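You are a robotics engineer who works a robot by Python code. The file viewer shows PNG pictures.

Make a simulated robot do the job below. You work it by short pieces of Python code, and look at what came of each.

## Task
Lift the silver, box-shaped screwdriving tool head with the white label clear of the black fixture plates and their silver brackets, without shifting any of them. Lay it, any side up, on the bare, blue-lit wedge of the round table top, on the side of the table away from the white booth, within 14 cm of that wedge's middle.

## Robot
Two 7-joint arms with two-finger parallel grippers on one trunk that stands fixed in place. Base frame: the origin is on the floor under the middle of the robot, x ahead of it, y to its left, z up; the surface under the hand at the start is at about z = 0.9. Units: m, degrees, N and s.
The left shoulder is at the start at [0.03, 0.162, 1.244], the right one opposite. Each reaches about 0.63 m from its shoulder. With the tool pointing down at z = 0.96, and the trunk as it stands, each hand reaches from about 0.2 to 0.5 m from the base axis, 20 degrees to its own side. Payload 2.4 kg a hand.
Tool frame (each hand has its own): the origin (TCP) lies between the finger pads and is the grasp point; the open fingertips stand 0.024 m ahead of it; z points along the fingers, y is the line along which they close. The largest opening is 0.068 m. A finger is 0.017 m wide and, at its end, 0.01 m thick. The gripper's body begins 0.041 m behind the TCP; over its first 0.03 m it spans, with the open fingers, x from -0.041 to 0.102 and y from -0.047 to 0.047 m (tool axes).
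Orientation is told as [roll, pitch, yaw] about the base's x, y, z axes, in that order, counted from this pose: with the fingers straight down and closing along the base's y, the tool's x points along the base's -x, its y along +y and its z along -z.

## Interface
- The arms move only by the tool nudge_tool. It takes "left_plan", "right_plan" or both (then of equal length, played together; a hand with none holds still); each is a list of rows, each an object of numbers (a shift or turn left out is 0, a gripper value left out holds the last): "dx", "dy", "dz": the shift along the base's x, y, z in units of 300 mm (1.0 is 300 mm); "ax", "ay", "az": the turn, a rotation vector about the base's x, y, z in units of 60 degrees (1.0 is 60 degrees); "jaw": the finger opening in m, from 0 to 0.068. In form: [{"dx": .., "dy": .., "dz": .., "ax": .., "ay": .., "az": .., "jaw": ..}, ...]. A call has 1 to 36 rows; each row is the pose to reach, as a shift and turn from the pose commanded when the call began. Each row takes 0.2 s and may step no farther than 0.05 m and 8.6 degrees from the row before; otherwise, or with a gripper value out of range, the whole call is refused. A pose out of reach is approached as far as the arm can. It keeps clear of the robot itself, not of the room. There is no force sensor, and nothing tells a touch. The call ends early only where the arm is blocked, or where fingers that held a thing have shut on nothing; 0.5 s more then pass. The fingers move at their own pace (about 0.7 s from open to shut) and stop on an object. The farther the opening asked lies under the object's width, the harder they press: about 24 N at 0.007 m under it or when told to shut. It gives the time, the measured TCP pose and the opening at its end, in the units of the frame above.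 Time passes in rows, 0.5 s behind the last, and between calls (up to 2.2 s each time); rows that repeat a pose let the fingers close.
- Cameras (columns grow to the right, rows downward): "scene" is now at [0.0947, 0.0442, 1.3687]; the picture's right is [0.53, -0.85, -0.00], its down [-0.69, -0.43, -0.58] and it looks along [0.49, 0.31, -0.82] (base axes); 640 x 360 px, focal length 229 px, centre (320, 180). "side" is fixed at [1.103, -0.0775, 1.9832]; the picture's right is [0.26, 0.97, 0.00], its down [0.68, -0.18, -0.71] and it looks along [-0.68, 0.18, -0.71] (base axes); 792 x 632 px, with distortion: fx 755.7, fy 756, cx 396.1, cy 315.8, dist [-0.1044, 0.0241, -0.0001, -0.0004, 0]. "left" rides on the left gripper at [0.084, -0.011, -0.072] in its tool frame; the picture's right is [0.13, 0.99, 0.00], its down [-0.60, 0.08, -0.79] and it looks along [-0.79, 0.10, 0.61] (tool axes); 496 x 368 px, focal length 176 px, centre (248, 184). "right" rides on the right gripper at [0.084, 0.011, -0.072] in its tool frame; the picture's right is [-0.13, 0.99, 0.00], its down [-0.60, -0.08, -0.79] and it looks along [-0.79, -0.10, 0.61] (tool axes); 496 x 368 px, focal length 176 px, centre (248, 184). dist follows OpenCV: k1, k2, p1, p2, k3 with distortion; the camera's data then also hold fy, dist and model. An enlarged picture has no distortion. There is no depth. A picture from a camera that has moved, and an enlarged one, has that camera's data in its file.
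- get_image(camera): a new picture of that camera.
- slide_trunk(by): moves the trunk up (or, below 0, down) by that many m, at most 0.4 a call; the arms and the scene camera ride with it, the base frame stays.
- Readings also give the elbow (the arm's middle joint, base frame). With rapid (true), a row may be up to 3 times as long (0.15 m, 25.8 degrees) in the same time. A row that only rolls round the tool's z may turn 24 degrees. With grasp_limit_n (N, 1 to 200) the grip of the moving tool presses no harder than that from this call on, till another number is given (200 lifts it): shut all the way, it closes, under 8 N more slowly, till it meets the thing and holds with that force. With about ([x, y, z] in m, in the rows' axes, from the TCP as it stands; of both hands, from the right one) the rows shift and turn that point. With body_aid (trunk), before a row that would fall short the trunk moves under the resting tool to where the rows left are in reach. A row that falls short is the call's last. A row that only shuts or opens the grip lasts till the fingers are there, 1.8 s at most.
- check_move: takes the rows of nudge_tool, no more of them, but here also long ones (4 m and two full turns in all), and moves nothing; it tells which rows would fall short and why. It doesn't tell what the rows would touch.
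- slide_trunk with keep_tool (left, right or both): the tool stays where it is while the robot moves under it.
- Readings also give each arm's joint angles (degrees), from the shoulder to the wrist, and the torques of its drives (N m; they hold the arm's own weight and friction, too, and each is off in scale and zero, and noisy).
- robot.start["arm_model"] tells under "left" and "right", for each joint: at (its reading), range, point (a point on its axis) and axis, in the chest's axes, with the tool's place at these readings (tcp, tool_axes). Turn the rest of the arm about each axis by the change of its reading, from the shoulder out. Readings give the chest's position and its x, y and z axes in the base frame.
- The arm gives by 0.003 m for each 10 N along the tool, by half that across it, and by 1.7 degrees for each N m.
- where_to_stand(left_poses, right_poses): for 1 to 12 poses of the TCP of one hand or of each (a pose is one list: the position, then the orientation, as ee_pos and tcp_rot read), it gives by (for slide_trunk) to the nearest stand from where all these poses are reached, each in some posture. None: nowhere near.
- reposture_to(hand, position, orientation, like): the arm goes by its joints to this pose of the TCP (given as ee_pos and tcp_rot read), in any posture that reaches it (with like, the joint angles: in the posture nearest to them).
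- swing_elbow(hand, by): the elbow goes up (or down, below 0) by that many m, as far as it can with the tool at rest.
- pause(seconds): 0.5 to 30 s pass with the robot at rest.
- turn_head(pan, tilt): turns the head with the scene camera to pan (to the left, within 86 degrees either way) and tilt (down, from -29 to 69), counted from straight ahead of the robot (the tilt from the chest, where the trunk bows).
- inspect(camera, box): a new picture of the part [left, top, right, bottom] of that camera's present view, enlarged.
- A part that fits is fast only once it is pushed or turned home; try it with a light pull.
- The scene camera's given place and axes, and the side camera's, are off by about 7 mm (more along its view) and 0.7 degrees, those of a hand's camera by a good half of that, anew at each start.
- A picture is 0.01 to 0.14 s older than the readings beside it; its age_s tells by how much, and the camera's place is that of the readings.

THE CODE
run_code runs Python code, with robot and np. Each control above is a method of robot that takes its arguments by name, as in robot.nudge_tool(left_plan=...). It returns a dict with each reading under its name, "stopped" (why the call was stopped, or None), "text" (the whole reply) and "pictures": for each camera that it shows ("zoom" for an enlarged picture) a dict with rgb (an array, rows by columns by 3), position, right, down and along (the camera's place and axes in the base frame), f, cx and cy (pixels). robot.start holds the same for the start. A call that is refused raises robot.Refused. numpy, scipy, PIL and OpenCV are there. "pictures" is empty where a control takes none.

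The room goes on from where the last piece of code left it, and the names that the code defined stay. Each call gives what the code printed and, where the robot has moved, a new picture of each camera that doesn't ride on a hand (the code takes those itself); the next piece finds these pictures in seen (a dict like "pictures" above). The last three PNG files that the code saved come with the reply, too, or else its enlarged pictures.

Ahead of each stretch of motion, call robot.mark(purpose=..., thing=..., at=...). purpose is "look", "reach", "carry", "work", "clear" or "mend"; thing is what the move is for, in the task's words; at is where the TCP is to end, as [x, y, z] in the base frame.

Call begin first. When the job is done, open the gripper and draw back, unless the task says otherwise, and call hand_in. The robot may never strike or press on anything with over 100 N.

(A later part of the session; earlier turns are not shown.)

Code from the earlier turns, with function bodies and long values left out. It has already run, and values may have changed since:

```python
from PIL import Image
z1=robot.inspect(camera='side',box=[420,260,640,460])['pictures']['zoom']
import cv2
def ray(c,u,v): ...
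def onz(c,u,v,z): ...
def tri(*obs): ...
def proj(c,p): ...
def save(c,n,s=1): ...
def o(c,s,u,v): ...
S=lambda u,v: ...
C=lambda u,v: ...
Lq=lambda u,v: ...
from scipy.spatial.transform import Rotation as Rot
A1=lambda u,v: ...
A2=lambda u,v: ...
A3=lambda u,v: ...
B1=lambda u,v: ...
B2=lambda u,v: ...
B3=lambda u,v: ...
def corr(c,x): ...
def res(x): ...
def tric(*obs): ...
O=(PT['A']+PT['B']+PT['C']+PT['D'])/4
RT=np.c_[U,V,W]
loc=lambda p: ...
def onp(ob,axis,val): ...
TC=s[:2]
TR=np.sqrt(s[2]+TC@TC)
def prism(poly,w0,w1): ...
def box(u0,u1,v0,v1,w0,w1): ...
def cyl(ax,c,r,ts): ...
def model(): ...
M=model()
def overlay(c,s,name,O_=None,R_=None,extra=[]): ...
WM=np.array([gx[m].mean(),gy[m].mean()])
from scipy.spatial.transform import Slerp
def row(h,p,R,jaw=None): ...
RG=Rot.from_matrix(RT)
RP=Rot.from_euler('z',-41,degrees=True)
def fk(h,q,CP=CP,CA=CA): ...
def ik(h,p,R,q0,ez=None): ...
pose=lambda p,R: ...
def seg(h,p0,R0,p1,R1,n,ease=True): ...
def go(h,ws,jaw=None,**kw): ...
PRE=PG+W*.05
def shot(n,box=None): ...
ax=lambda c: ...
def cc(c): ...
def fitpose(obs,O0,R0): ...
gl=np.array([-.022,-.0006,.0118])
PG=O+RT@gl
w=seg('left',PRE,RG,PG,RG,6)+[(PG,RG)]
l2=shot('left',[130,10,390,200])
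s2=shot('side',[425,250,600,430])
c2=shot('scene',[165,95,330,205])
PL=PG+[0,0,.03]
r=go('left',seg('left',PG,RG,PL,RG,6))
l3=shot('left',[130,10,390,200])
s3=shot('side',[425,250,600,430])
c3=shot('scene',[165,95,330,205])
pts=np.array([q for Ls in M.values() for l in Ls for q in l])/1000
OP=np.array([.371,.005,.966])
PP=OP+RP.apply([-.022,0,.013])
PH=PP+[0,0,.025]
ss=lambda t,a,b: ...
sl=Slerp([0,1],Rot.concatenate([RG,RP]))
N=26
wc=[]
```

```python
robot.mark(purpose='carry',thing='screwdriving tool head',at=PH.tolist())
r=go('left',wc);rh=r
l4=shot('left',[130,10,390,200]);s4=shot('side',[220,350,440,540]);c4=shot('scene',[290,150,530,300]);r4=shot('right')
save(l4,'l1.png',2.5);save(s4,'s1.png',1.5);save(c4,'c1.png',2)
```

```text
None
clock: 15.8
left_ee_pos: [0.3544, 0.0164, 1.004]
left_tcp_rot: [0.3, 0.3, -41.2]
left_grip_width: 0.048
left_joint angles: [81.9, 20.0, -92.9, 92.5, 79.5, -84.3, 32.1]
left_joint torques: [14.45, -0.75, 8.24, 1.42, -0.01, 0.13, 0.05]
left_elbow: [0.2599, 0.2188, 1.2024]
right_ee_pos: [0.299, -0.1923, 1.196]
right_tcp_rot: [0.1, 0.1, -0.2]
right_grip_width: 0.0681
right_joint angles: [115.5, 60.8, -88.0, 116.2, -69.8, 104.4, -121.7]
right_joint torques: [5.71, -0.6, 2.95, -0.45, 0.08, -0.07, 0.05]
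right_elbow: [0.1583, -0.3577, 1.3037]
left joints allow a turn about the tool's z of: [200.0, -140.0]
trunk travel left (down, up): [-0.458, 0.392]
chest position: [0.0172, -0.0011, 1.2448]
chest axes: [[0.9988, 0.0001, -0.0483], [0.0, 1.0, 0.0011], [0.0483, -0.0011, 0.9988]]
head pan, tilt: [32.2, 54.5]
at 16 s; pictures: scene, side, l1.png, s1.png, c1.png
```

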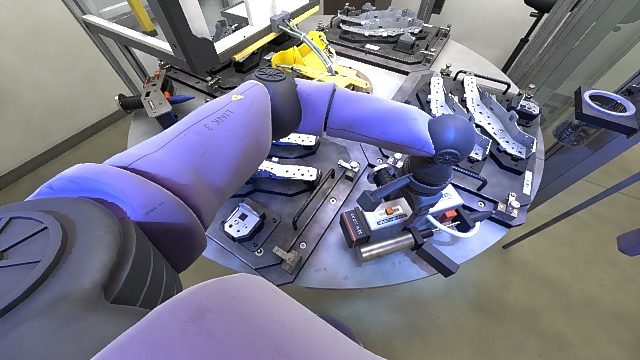

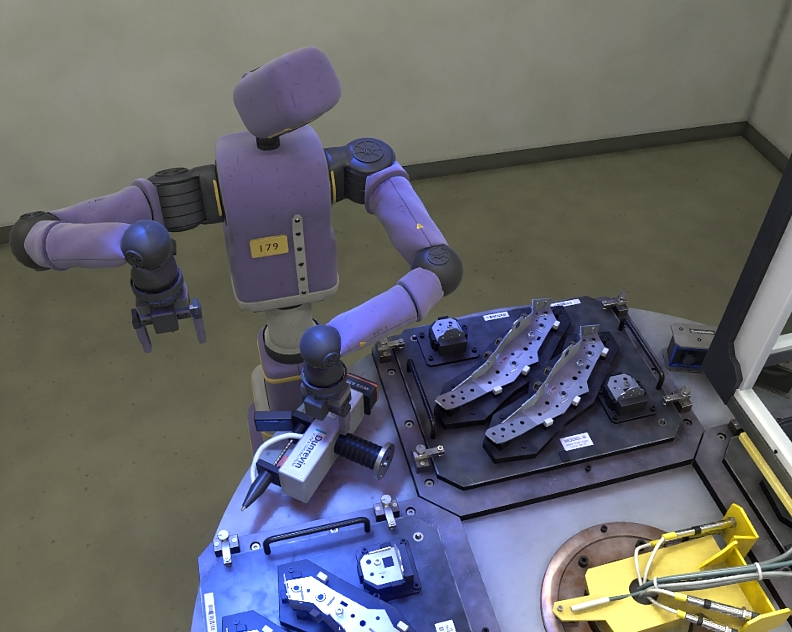

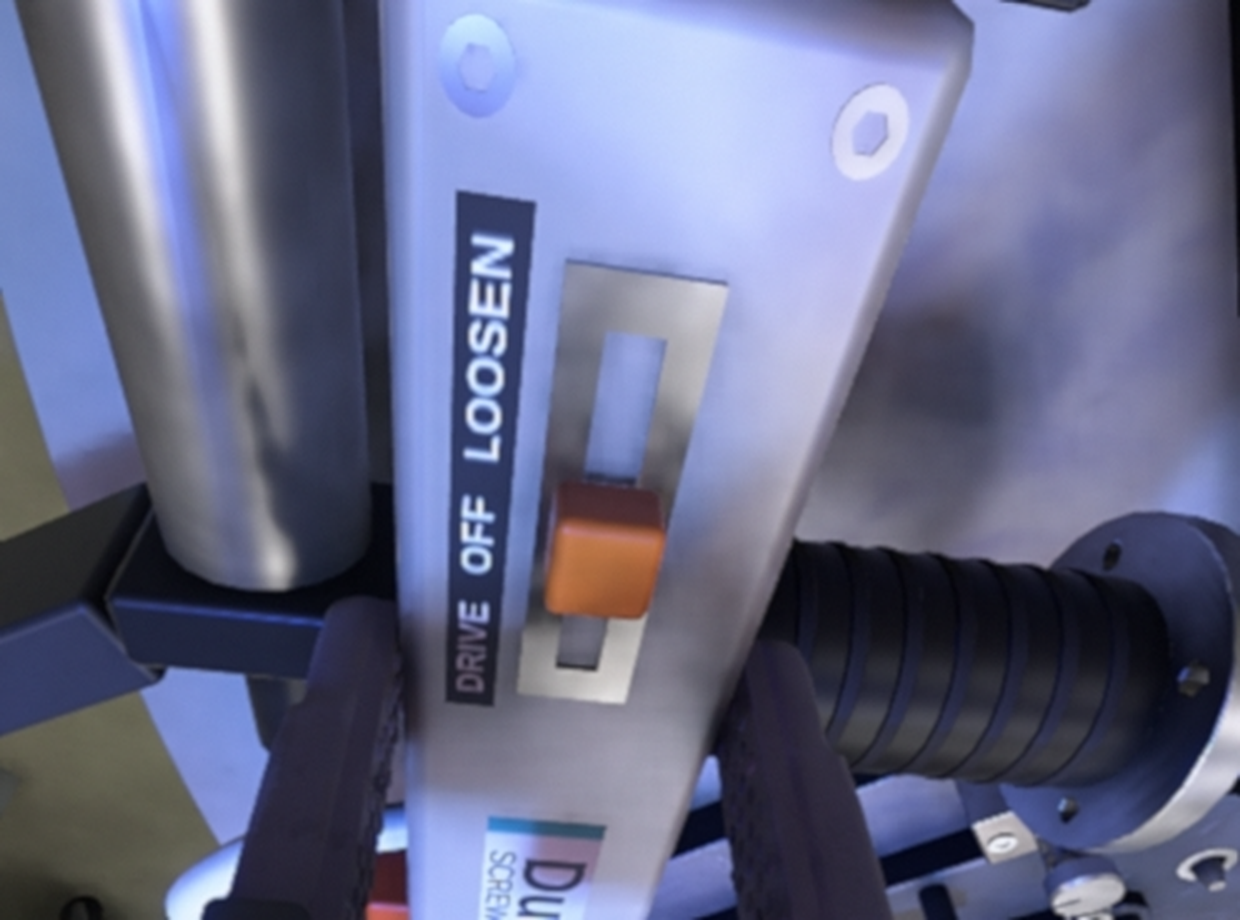

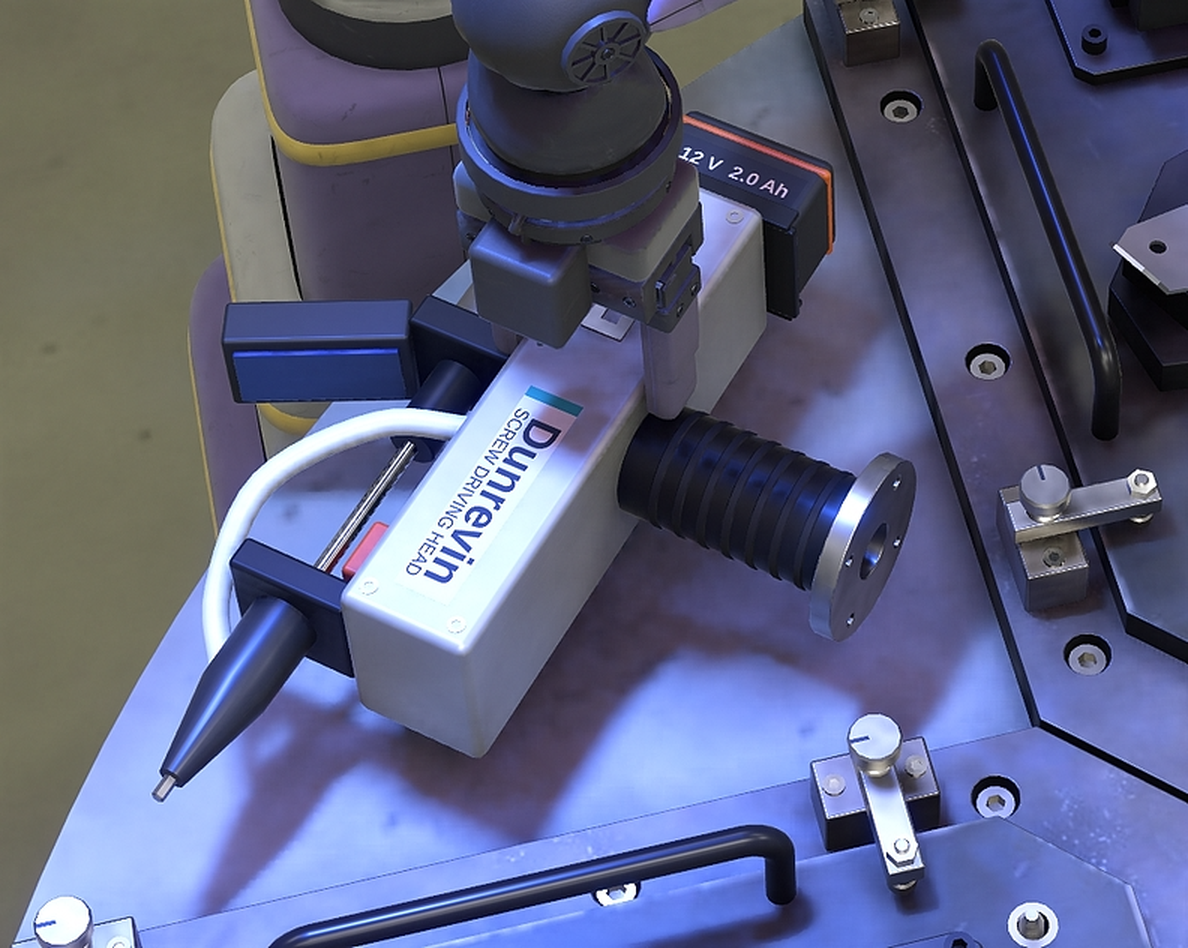

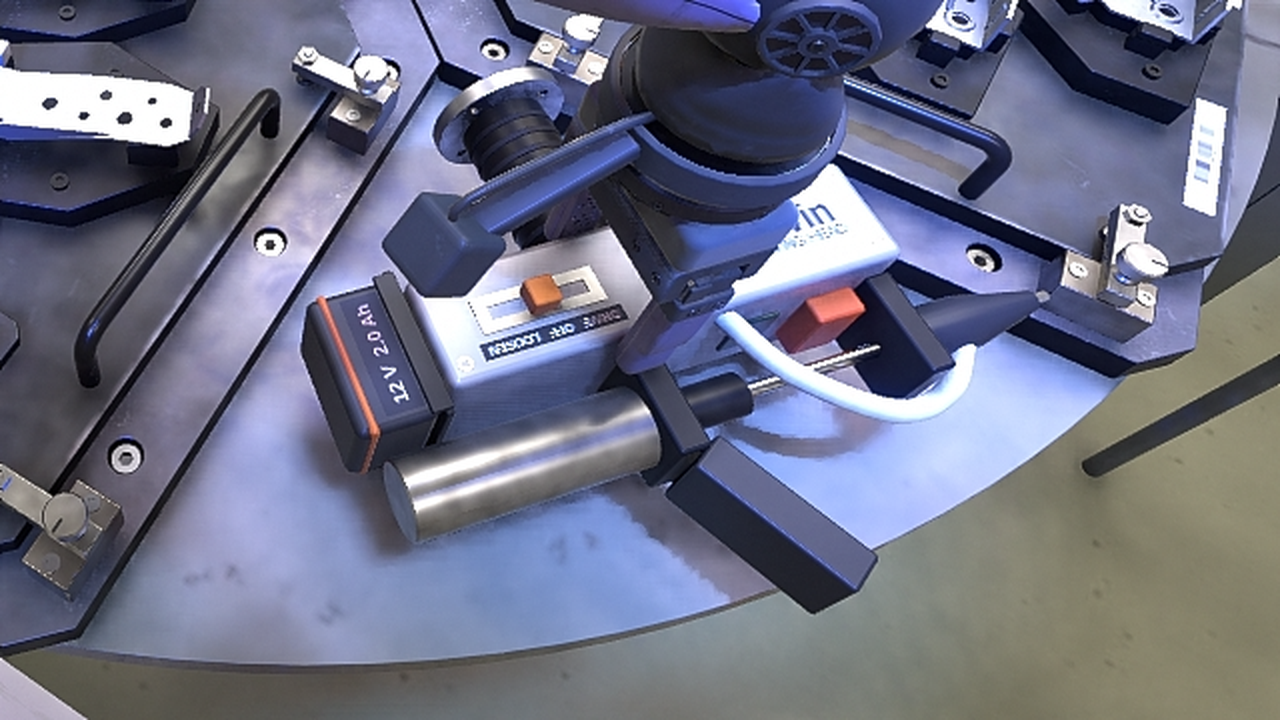

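```python
ob=[('B',o(s4,1.5,734,215)),('C',o(s4,1.5,368,586)),('D',o(s4,1.5,456,625)),('bar_c',o(s4,1.5,528,392)),('bar_h',o(s4,1.5,580,412)),('tip',o(s4,1.5,159,796)),
('A',o(c4,2,464,363)),('sw',o(c4,2,543,290)),('tip',o(c4,2,1049,295))]
Rh=Rot.from_euler('xyz',rh['left_tcp_rot'],degrees=True);Oh=np.array(rh['left_ee_pos'])-Rh.apply([-.022,0,.013])
O2,R2,e=fitpose(ob,Oh,Rh.as_matrix());print(Oh,O2,Rot.from_matrix(R2).as_euler('xyz',degrees=True),e)
q=O2+pts@R2.T;print(q.min(0),q.max(0),TR-np.linalg.norm(q[:,:2]-TC,axis=1).max())
overlay(s4,1.5,'o1.png',O2,R2);overlay(r4,2.5,'o2.png',O2,R2)
```

```text
[0.37094652 0.00200508 0.99088517] [0.37149073 0.003322   0.99194306] [  1.14806795   0.18505905 -41.13184391] 0.4381311405217663
[ 0.2367802  -0.14577491  0.92519255] [0.4681273  0.11915729 0.99270718] -0.016188576411495736
at 16 s; pictures: o1.png, o2.png
```

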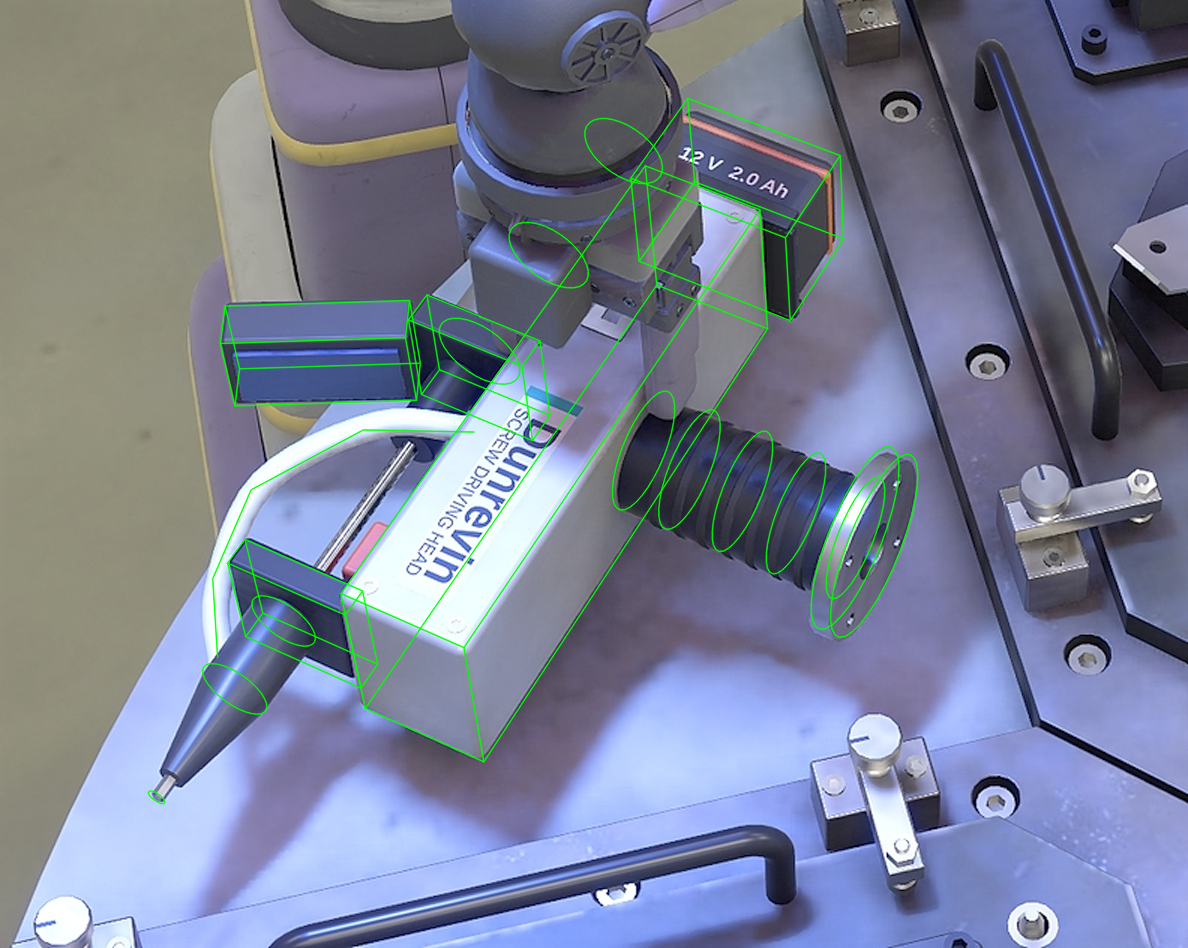

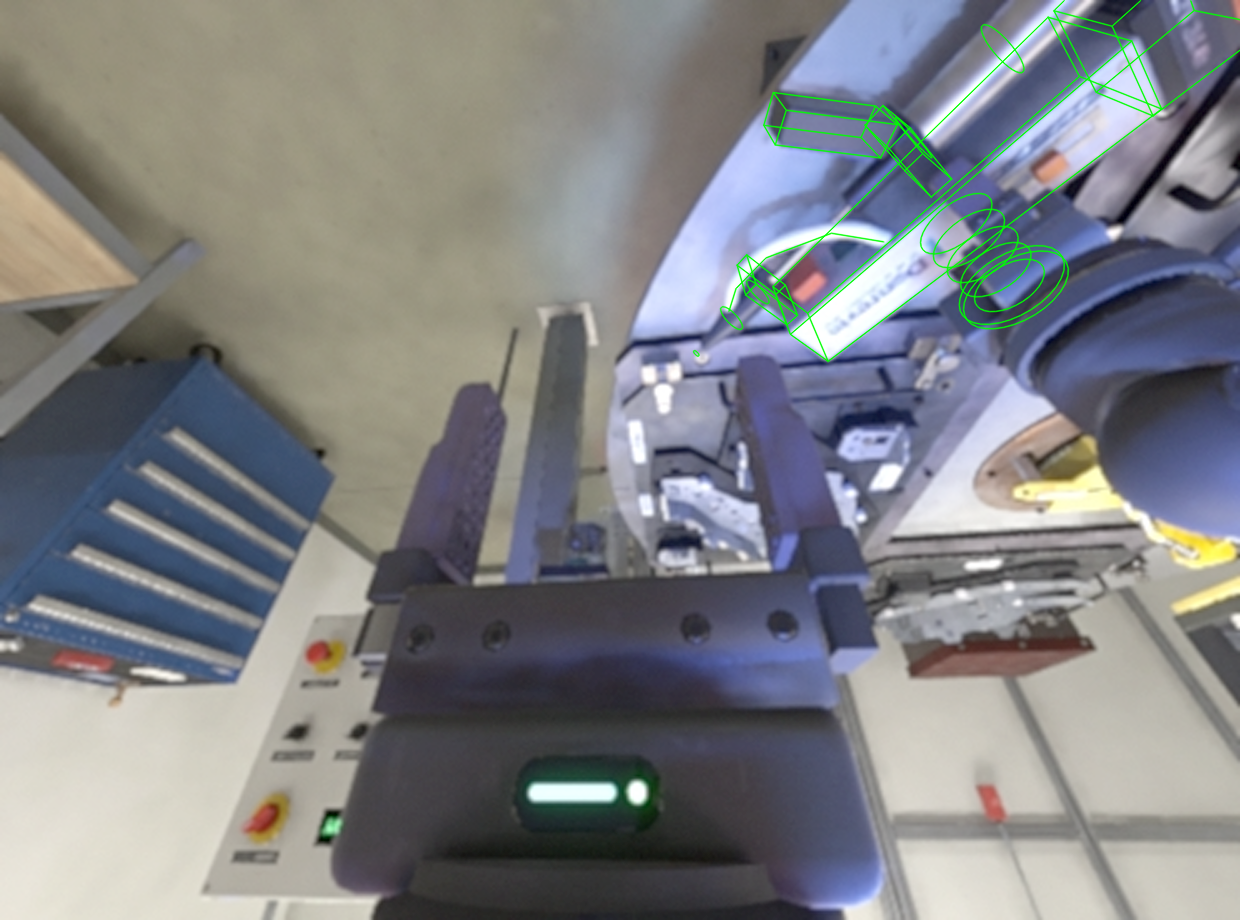

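```python
RD=RP*Rot.from_euler('xy',[-.7,-.2],degrees=True);PD=PH+[.002,.002,-.0285]
robot.mark(purpose='carry',thing='screwdriving tool head',at=PD.tolist())
r=go('left',seg('left',PH,RP,PD,RD,6));rd=r
l5=shot('left',[130,10,390,200]);s5=shot('side',[220,350,440,540]);c5=shot('scene',[290,150,530,300])
save(l5,'l1.png',2.5);save(s5,'s1.png',1.5);save(c5,'c1.png',2)
```

```text
None
clock: 17.5
left_ee_pos: [0.3565, 0.0194, 0.9772]
left_tcp_rot: [-0.7, 0.1, -41.2]
left_grip_width: 0.048
left_joint angles: [78.3, 20.2, -94.0, 89.6, 77.1, -80.7, 29.7]
left_joint torques: [12.43, 0.3, 6.52, 1.31, -0.08, 0.2, 0.03]
left_elbow: [0.2548, 0.2198, 1.189]
right_ee_pos: [0.2991, -0.1924, 1.1959]
right_tcp_rot: [0.1, 0.1, -0.2]
right_grip_width: 0.0681
right_joint angles: [115.4, 60.6, -88.1, 115.9, -70.0, 104.3, -121.9]
right_joint torques: [5.36, -0.69, 2.91, -0.36, 0.12, -0.06, 0.1]
right_elbow: [0.1591, -0.3589, 1.2985]
left joints allow a turn about the tool's z of: [200.0, -170.0]
trunk travel left (down, up): [-0.458, 0.392]
chest position: [0.017, -0.0019, 1.2437]
chest axes: [[0.9989, 0.0, -0.0474], [0.0, 1.0, 0.0013], [0.0474, -0.0013, 0.9989]]
head pan, tilt: [32.2, 54.5]
at 17 s; pictures: scene, side, l1.png, s1.png, c1.png
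```

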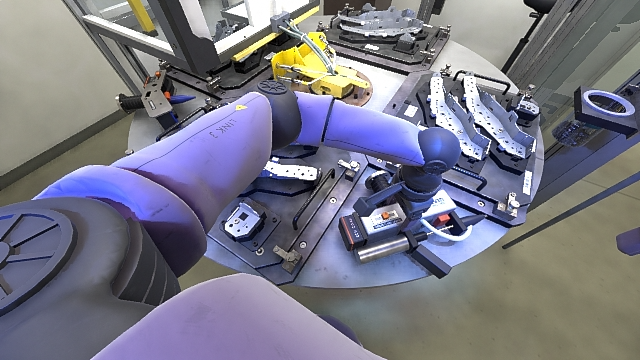

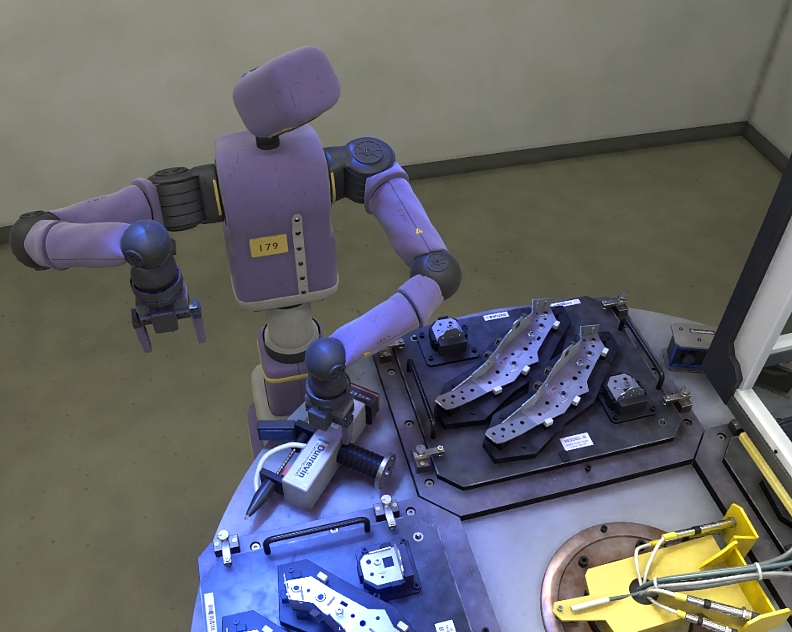

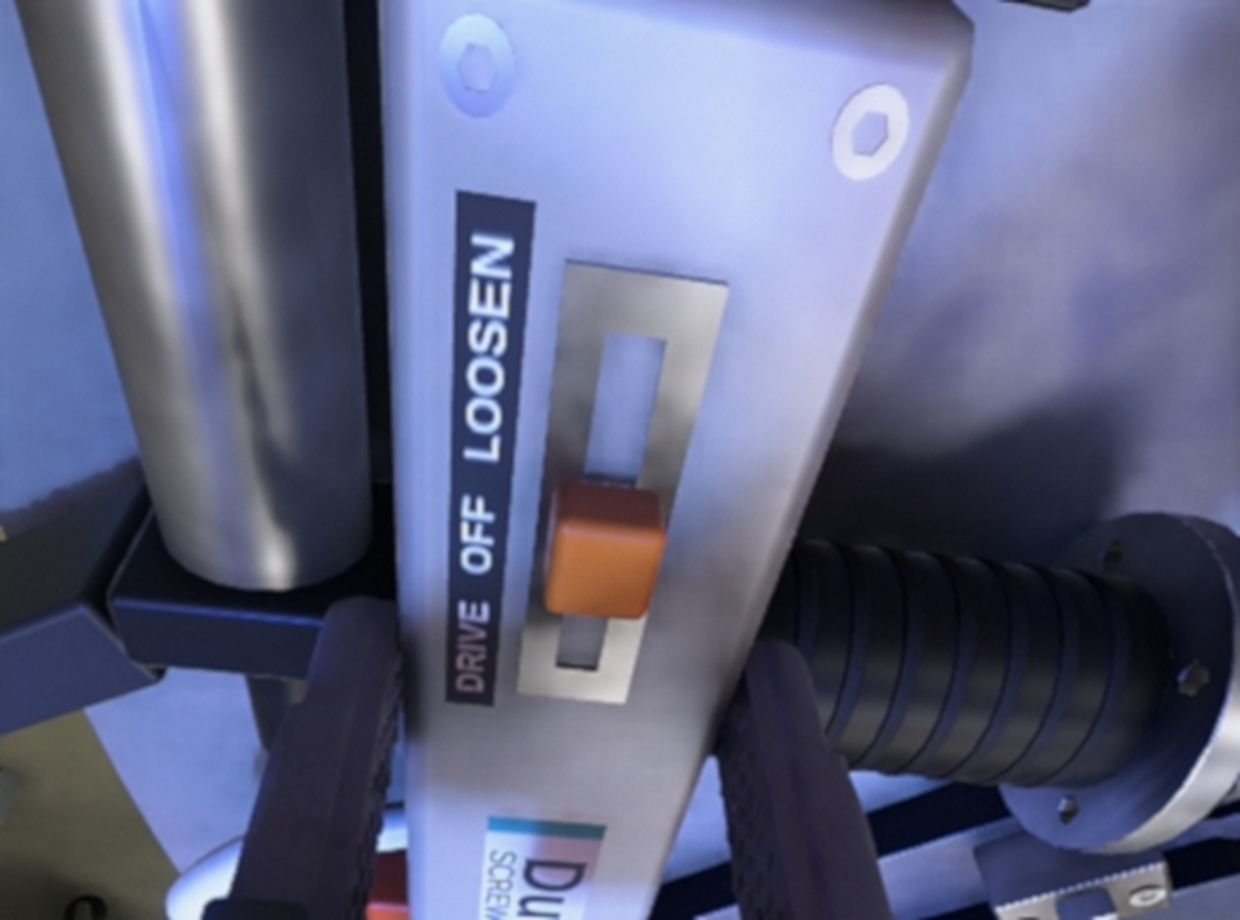

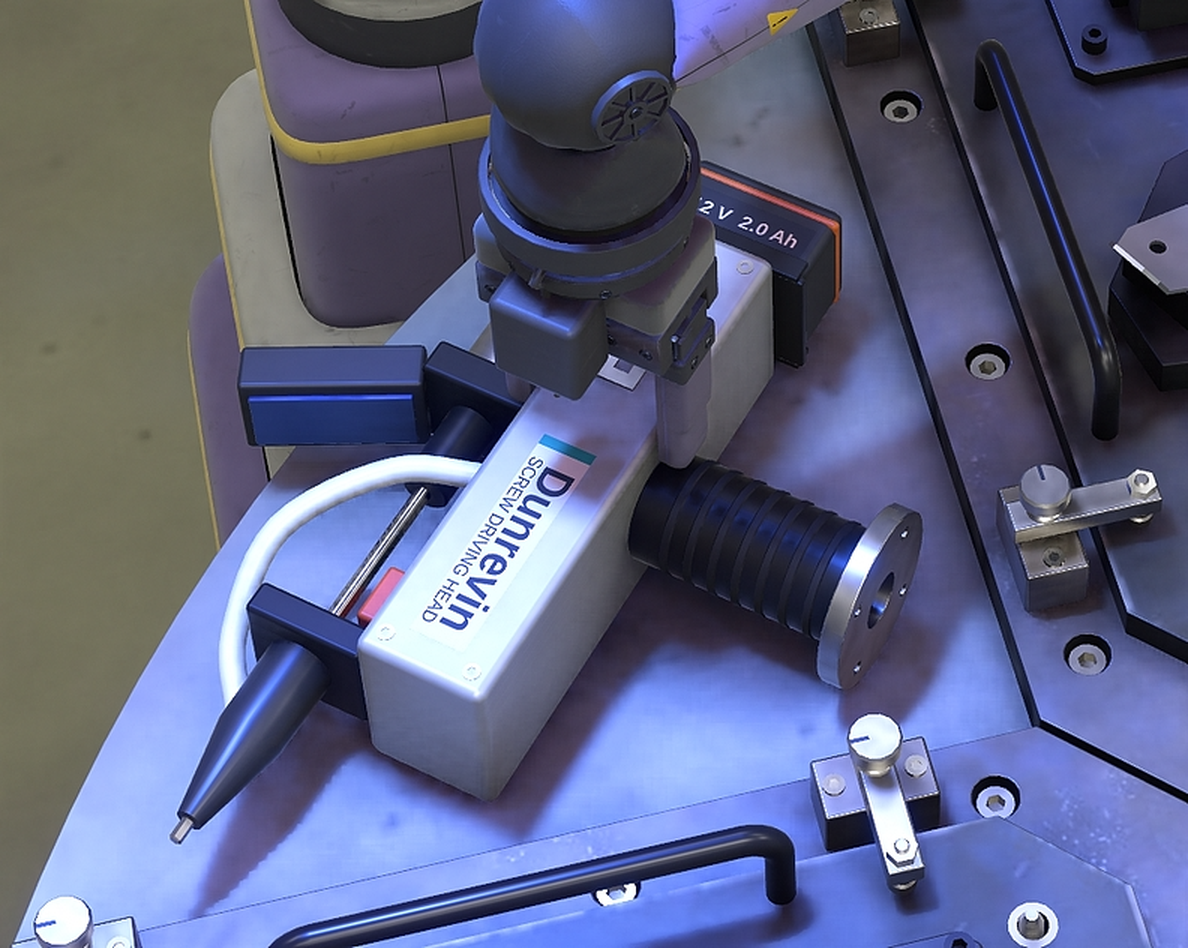

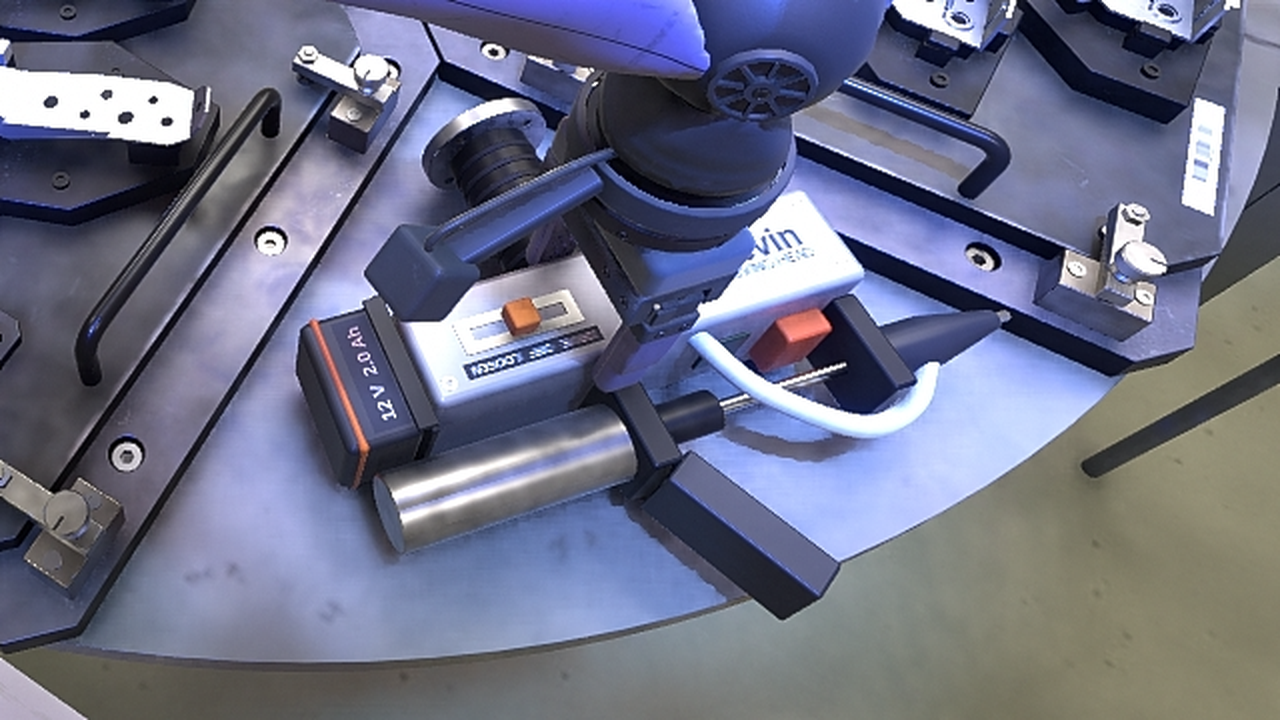

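```python
PU=PD+[0,0,.12]
w=[(PD,RD)]+seg('left',PD,RD,PU,RD,7)
print(robot.check_move(left_plan=[row('left',*x) for x in w])['text'])
robot.mark(purpose='clear',thing='screwdriving tool head',at=PU.tolist())
r=go('left',w,.068)
s6=shot('side',[220,350,440,540]);c6=shot('scene',[290,150,530,300]);s7=shot('side',[420,260,640,460])
save(s6,'s1.png',1.5);save(c6,'c1.png',2);Image.fromarray(np.hstack([z1['rgb'],s7['rgb']])).save('cmp.png')
```

```text
every row is in reach
None
clock: 19.8
left_ee_pos: [0.3574, 0.0174, 1.0966]
left_tcp_rot: [-0.7, 0.2, -41.2]
left_grip_width: 0.0678
left_joint angles: [92.6, 21.1, -85.6, 93.9, 91.0, -94.0, 31.7]
left_joint torques: [8.75, -0.54, 3.62, 0.29, -0.05, 0.08, 0.08]
left_elbow: [0.2603, 0.2232, 1.2472]
right_ee_pos: [0.2988, -0.1921, 1.196]
right_tcp_rot: [0.1, 0.1, -0.2]
right_grip_width: 0.0681
right_joint angles: [115.4, 60.4, -88.1, 115.6, -70.0, 104.4, -122.0]
right_joint torques: [5.69, 0.29, 3.11, -0.21, 0.1, -0.05, 0.04]
right_elbow: [0.1616, -0.3557, 1.3]
left joints allow a turn about the tool's z of: [200.0, -140.0]
trunk travel left (down, up): [-0.458, 0.392]
chest position: [0.0165, -0.0014, 1.2447]
chest axes: [[0.9989, 0.0001, -0.0467], [0.0, 1.0, 0.0011], [0.0467, -0.0011, 0.9989]]
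head pan, tilt: [32.2, 54.5]
at 20 s; pictures: scene, side, s1.png, c1.png, cmp.png
```

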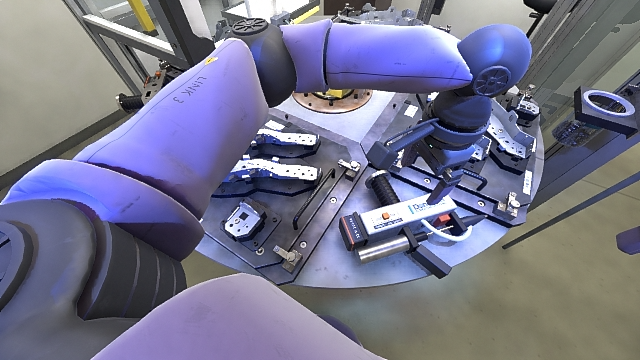

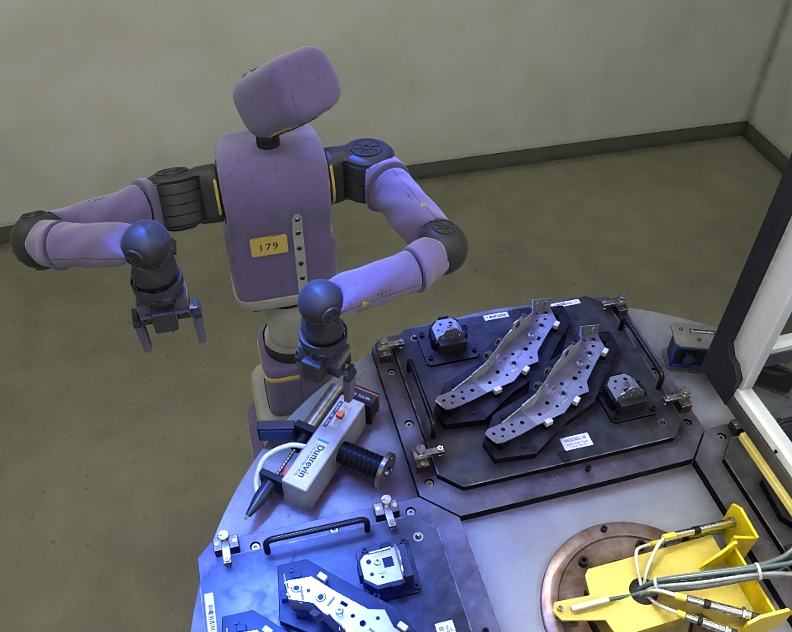

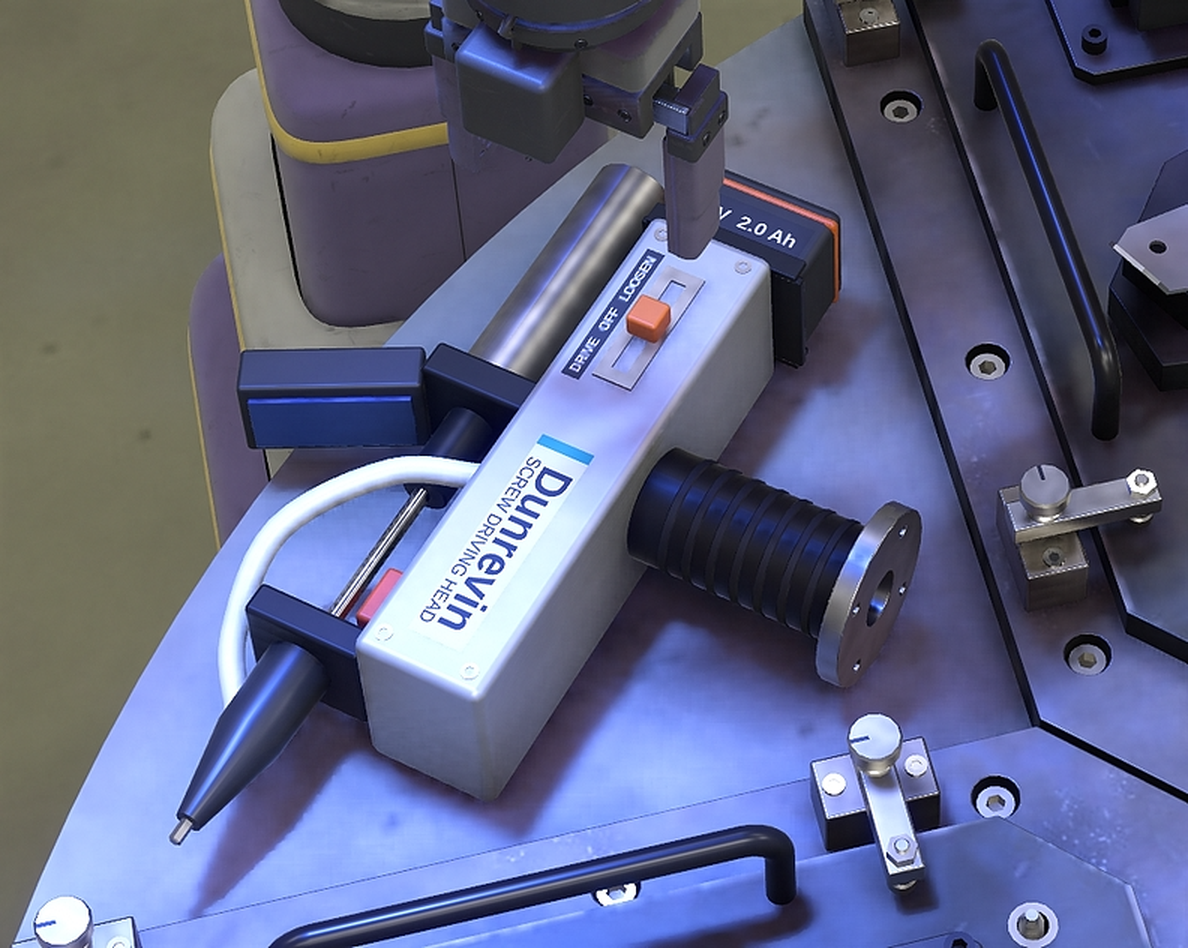

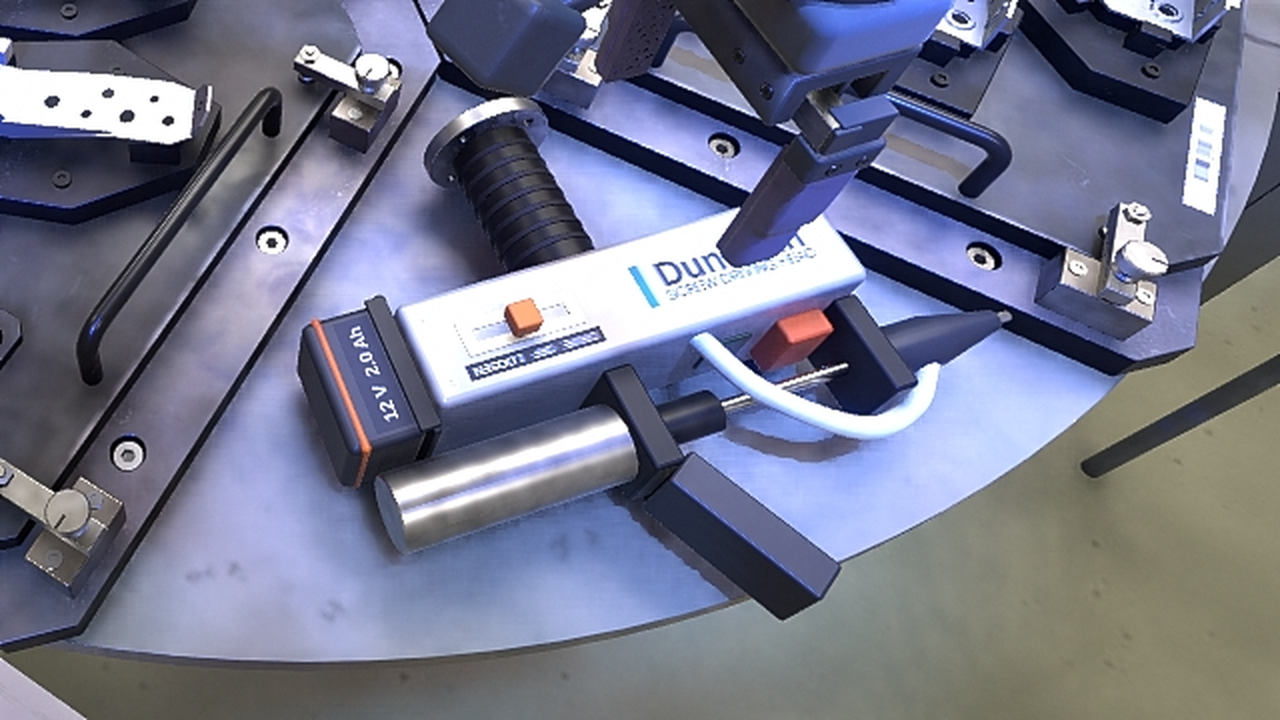

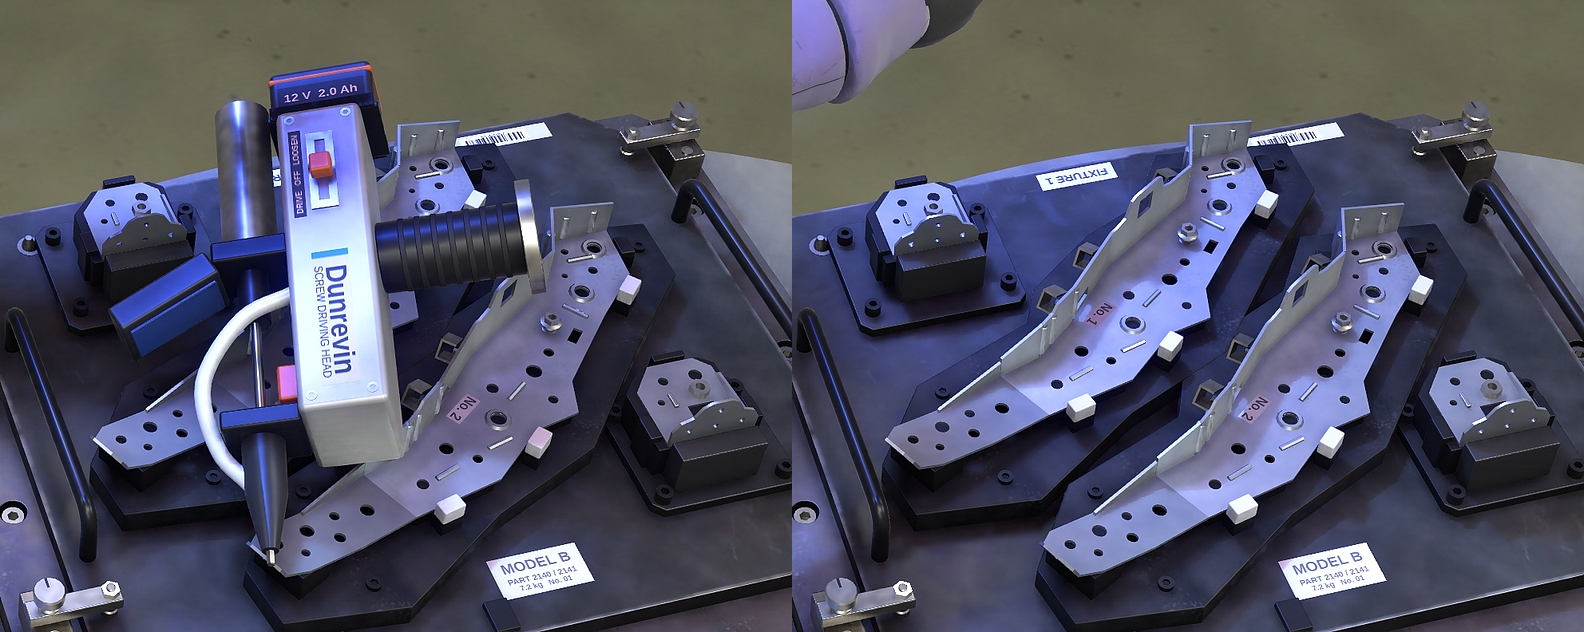

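```python
ob=[('A',o(s6,1.5,662,234)),('B',o(s6,1.5,742,267)),('C',o(s6,1.5,384,633)),('D',o(s6,1.5,470,671)),('bar_c',o(s6,1.5,539,440)),('bar_h',o(s6,1.5,589,460)),('tip',o(s6,1.5,176,839)),('sw',o(c6,2,524,313)),('tip',o(c6,2,1011,316)),('bar_c',o(c6,2,655,305)),('bar_h',o(c6,2,634,267))]
O3,R3,e=fitpose(ob,OP,RP.as_matrix());q=O3+pts@R3.T
print(O3,Rot.from_matrix(R3).as_euler('xyz',degrees=True),e,'dist',np.linalg.norm(O3[:2]-WM),'gaps',.487-q[:,0].max(),.136-q[:,1].max(),'rim',TR-np.linalg.norm(q[:,:2]-TC,axis=1).max())
g=lambda c:cv2.cvtColor(c['rgb'],cv2.COLOR_RGB2GRAY).astype(np.float32)
for n,(u,v) in {'no1 a':(145,435),'no1 b':(435,170),'no2 a':(335,530),'no2 b':(585,265),'small1':(130,215),'small2':(695,395),'plate':(540,570)}.items():
    a=g(z1)[v-24:v+24,u-24:u+24].copy();b=g(s7)[v-24:v+24,u-24:u+24].copy();d,_=cv2.phaseCorrelate(a,b,cv2.createHanningWindow((48,48),cv2.CV_32F));print(n,round(np.hypot(*d)*1.35/z1['f']*1000,2),'mm')
```

```text
[0.37250705 0.00526393 0.96568016] [  0.54879849  -0.17935774 -41.07866681] 0.4071998231000699 dist 0.013701184204182358 gaps 0.01779217171741687 0.015646933008932856 rim -0.014231376979528476
no1 a 0.03 mm
no1 b 0.04 mm
no2 a 0.2 mm
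no2 b 0.77 mm
small1 0.27 mm
small2 0.04 mm
plate 0.01 mm
at 20 s; pictures: none, as the robot has not moved
```

Request:
hand_in()

```text
Handed in.
```

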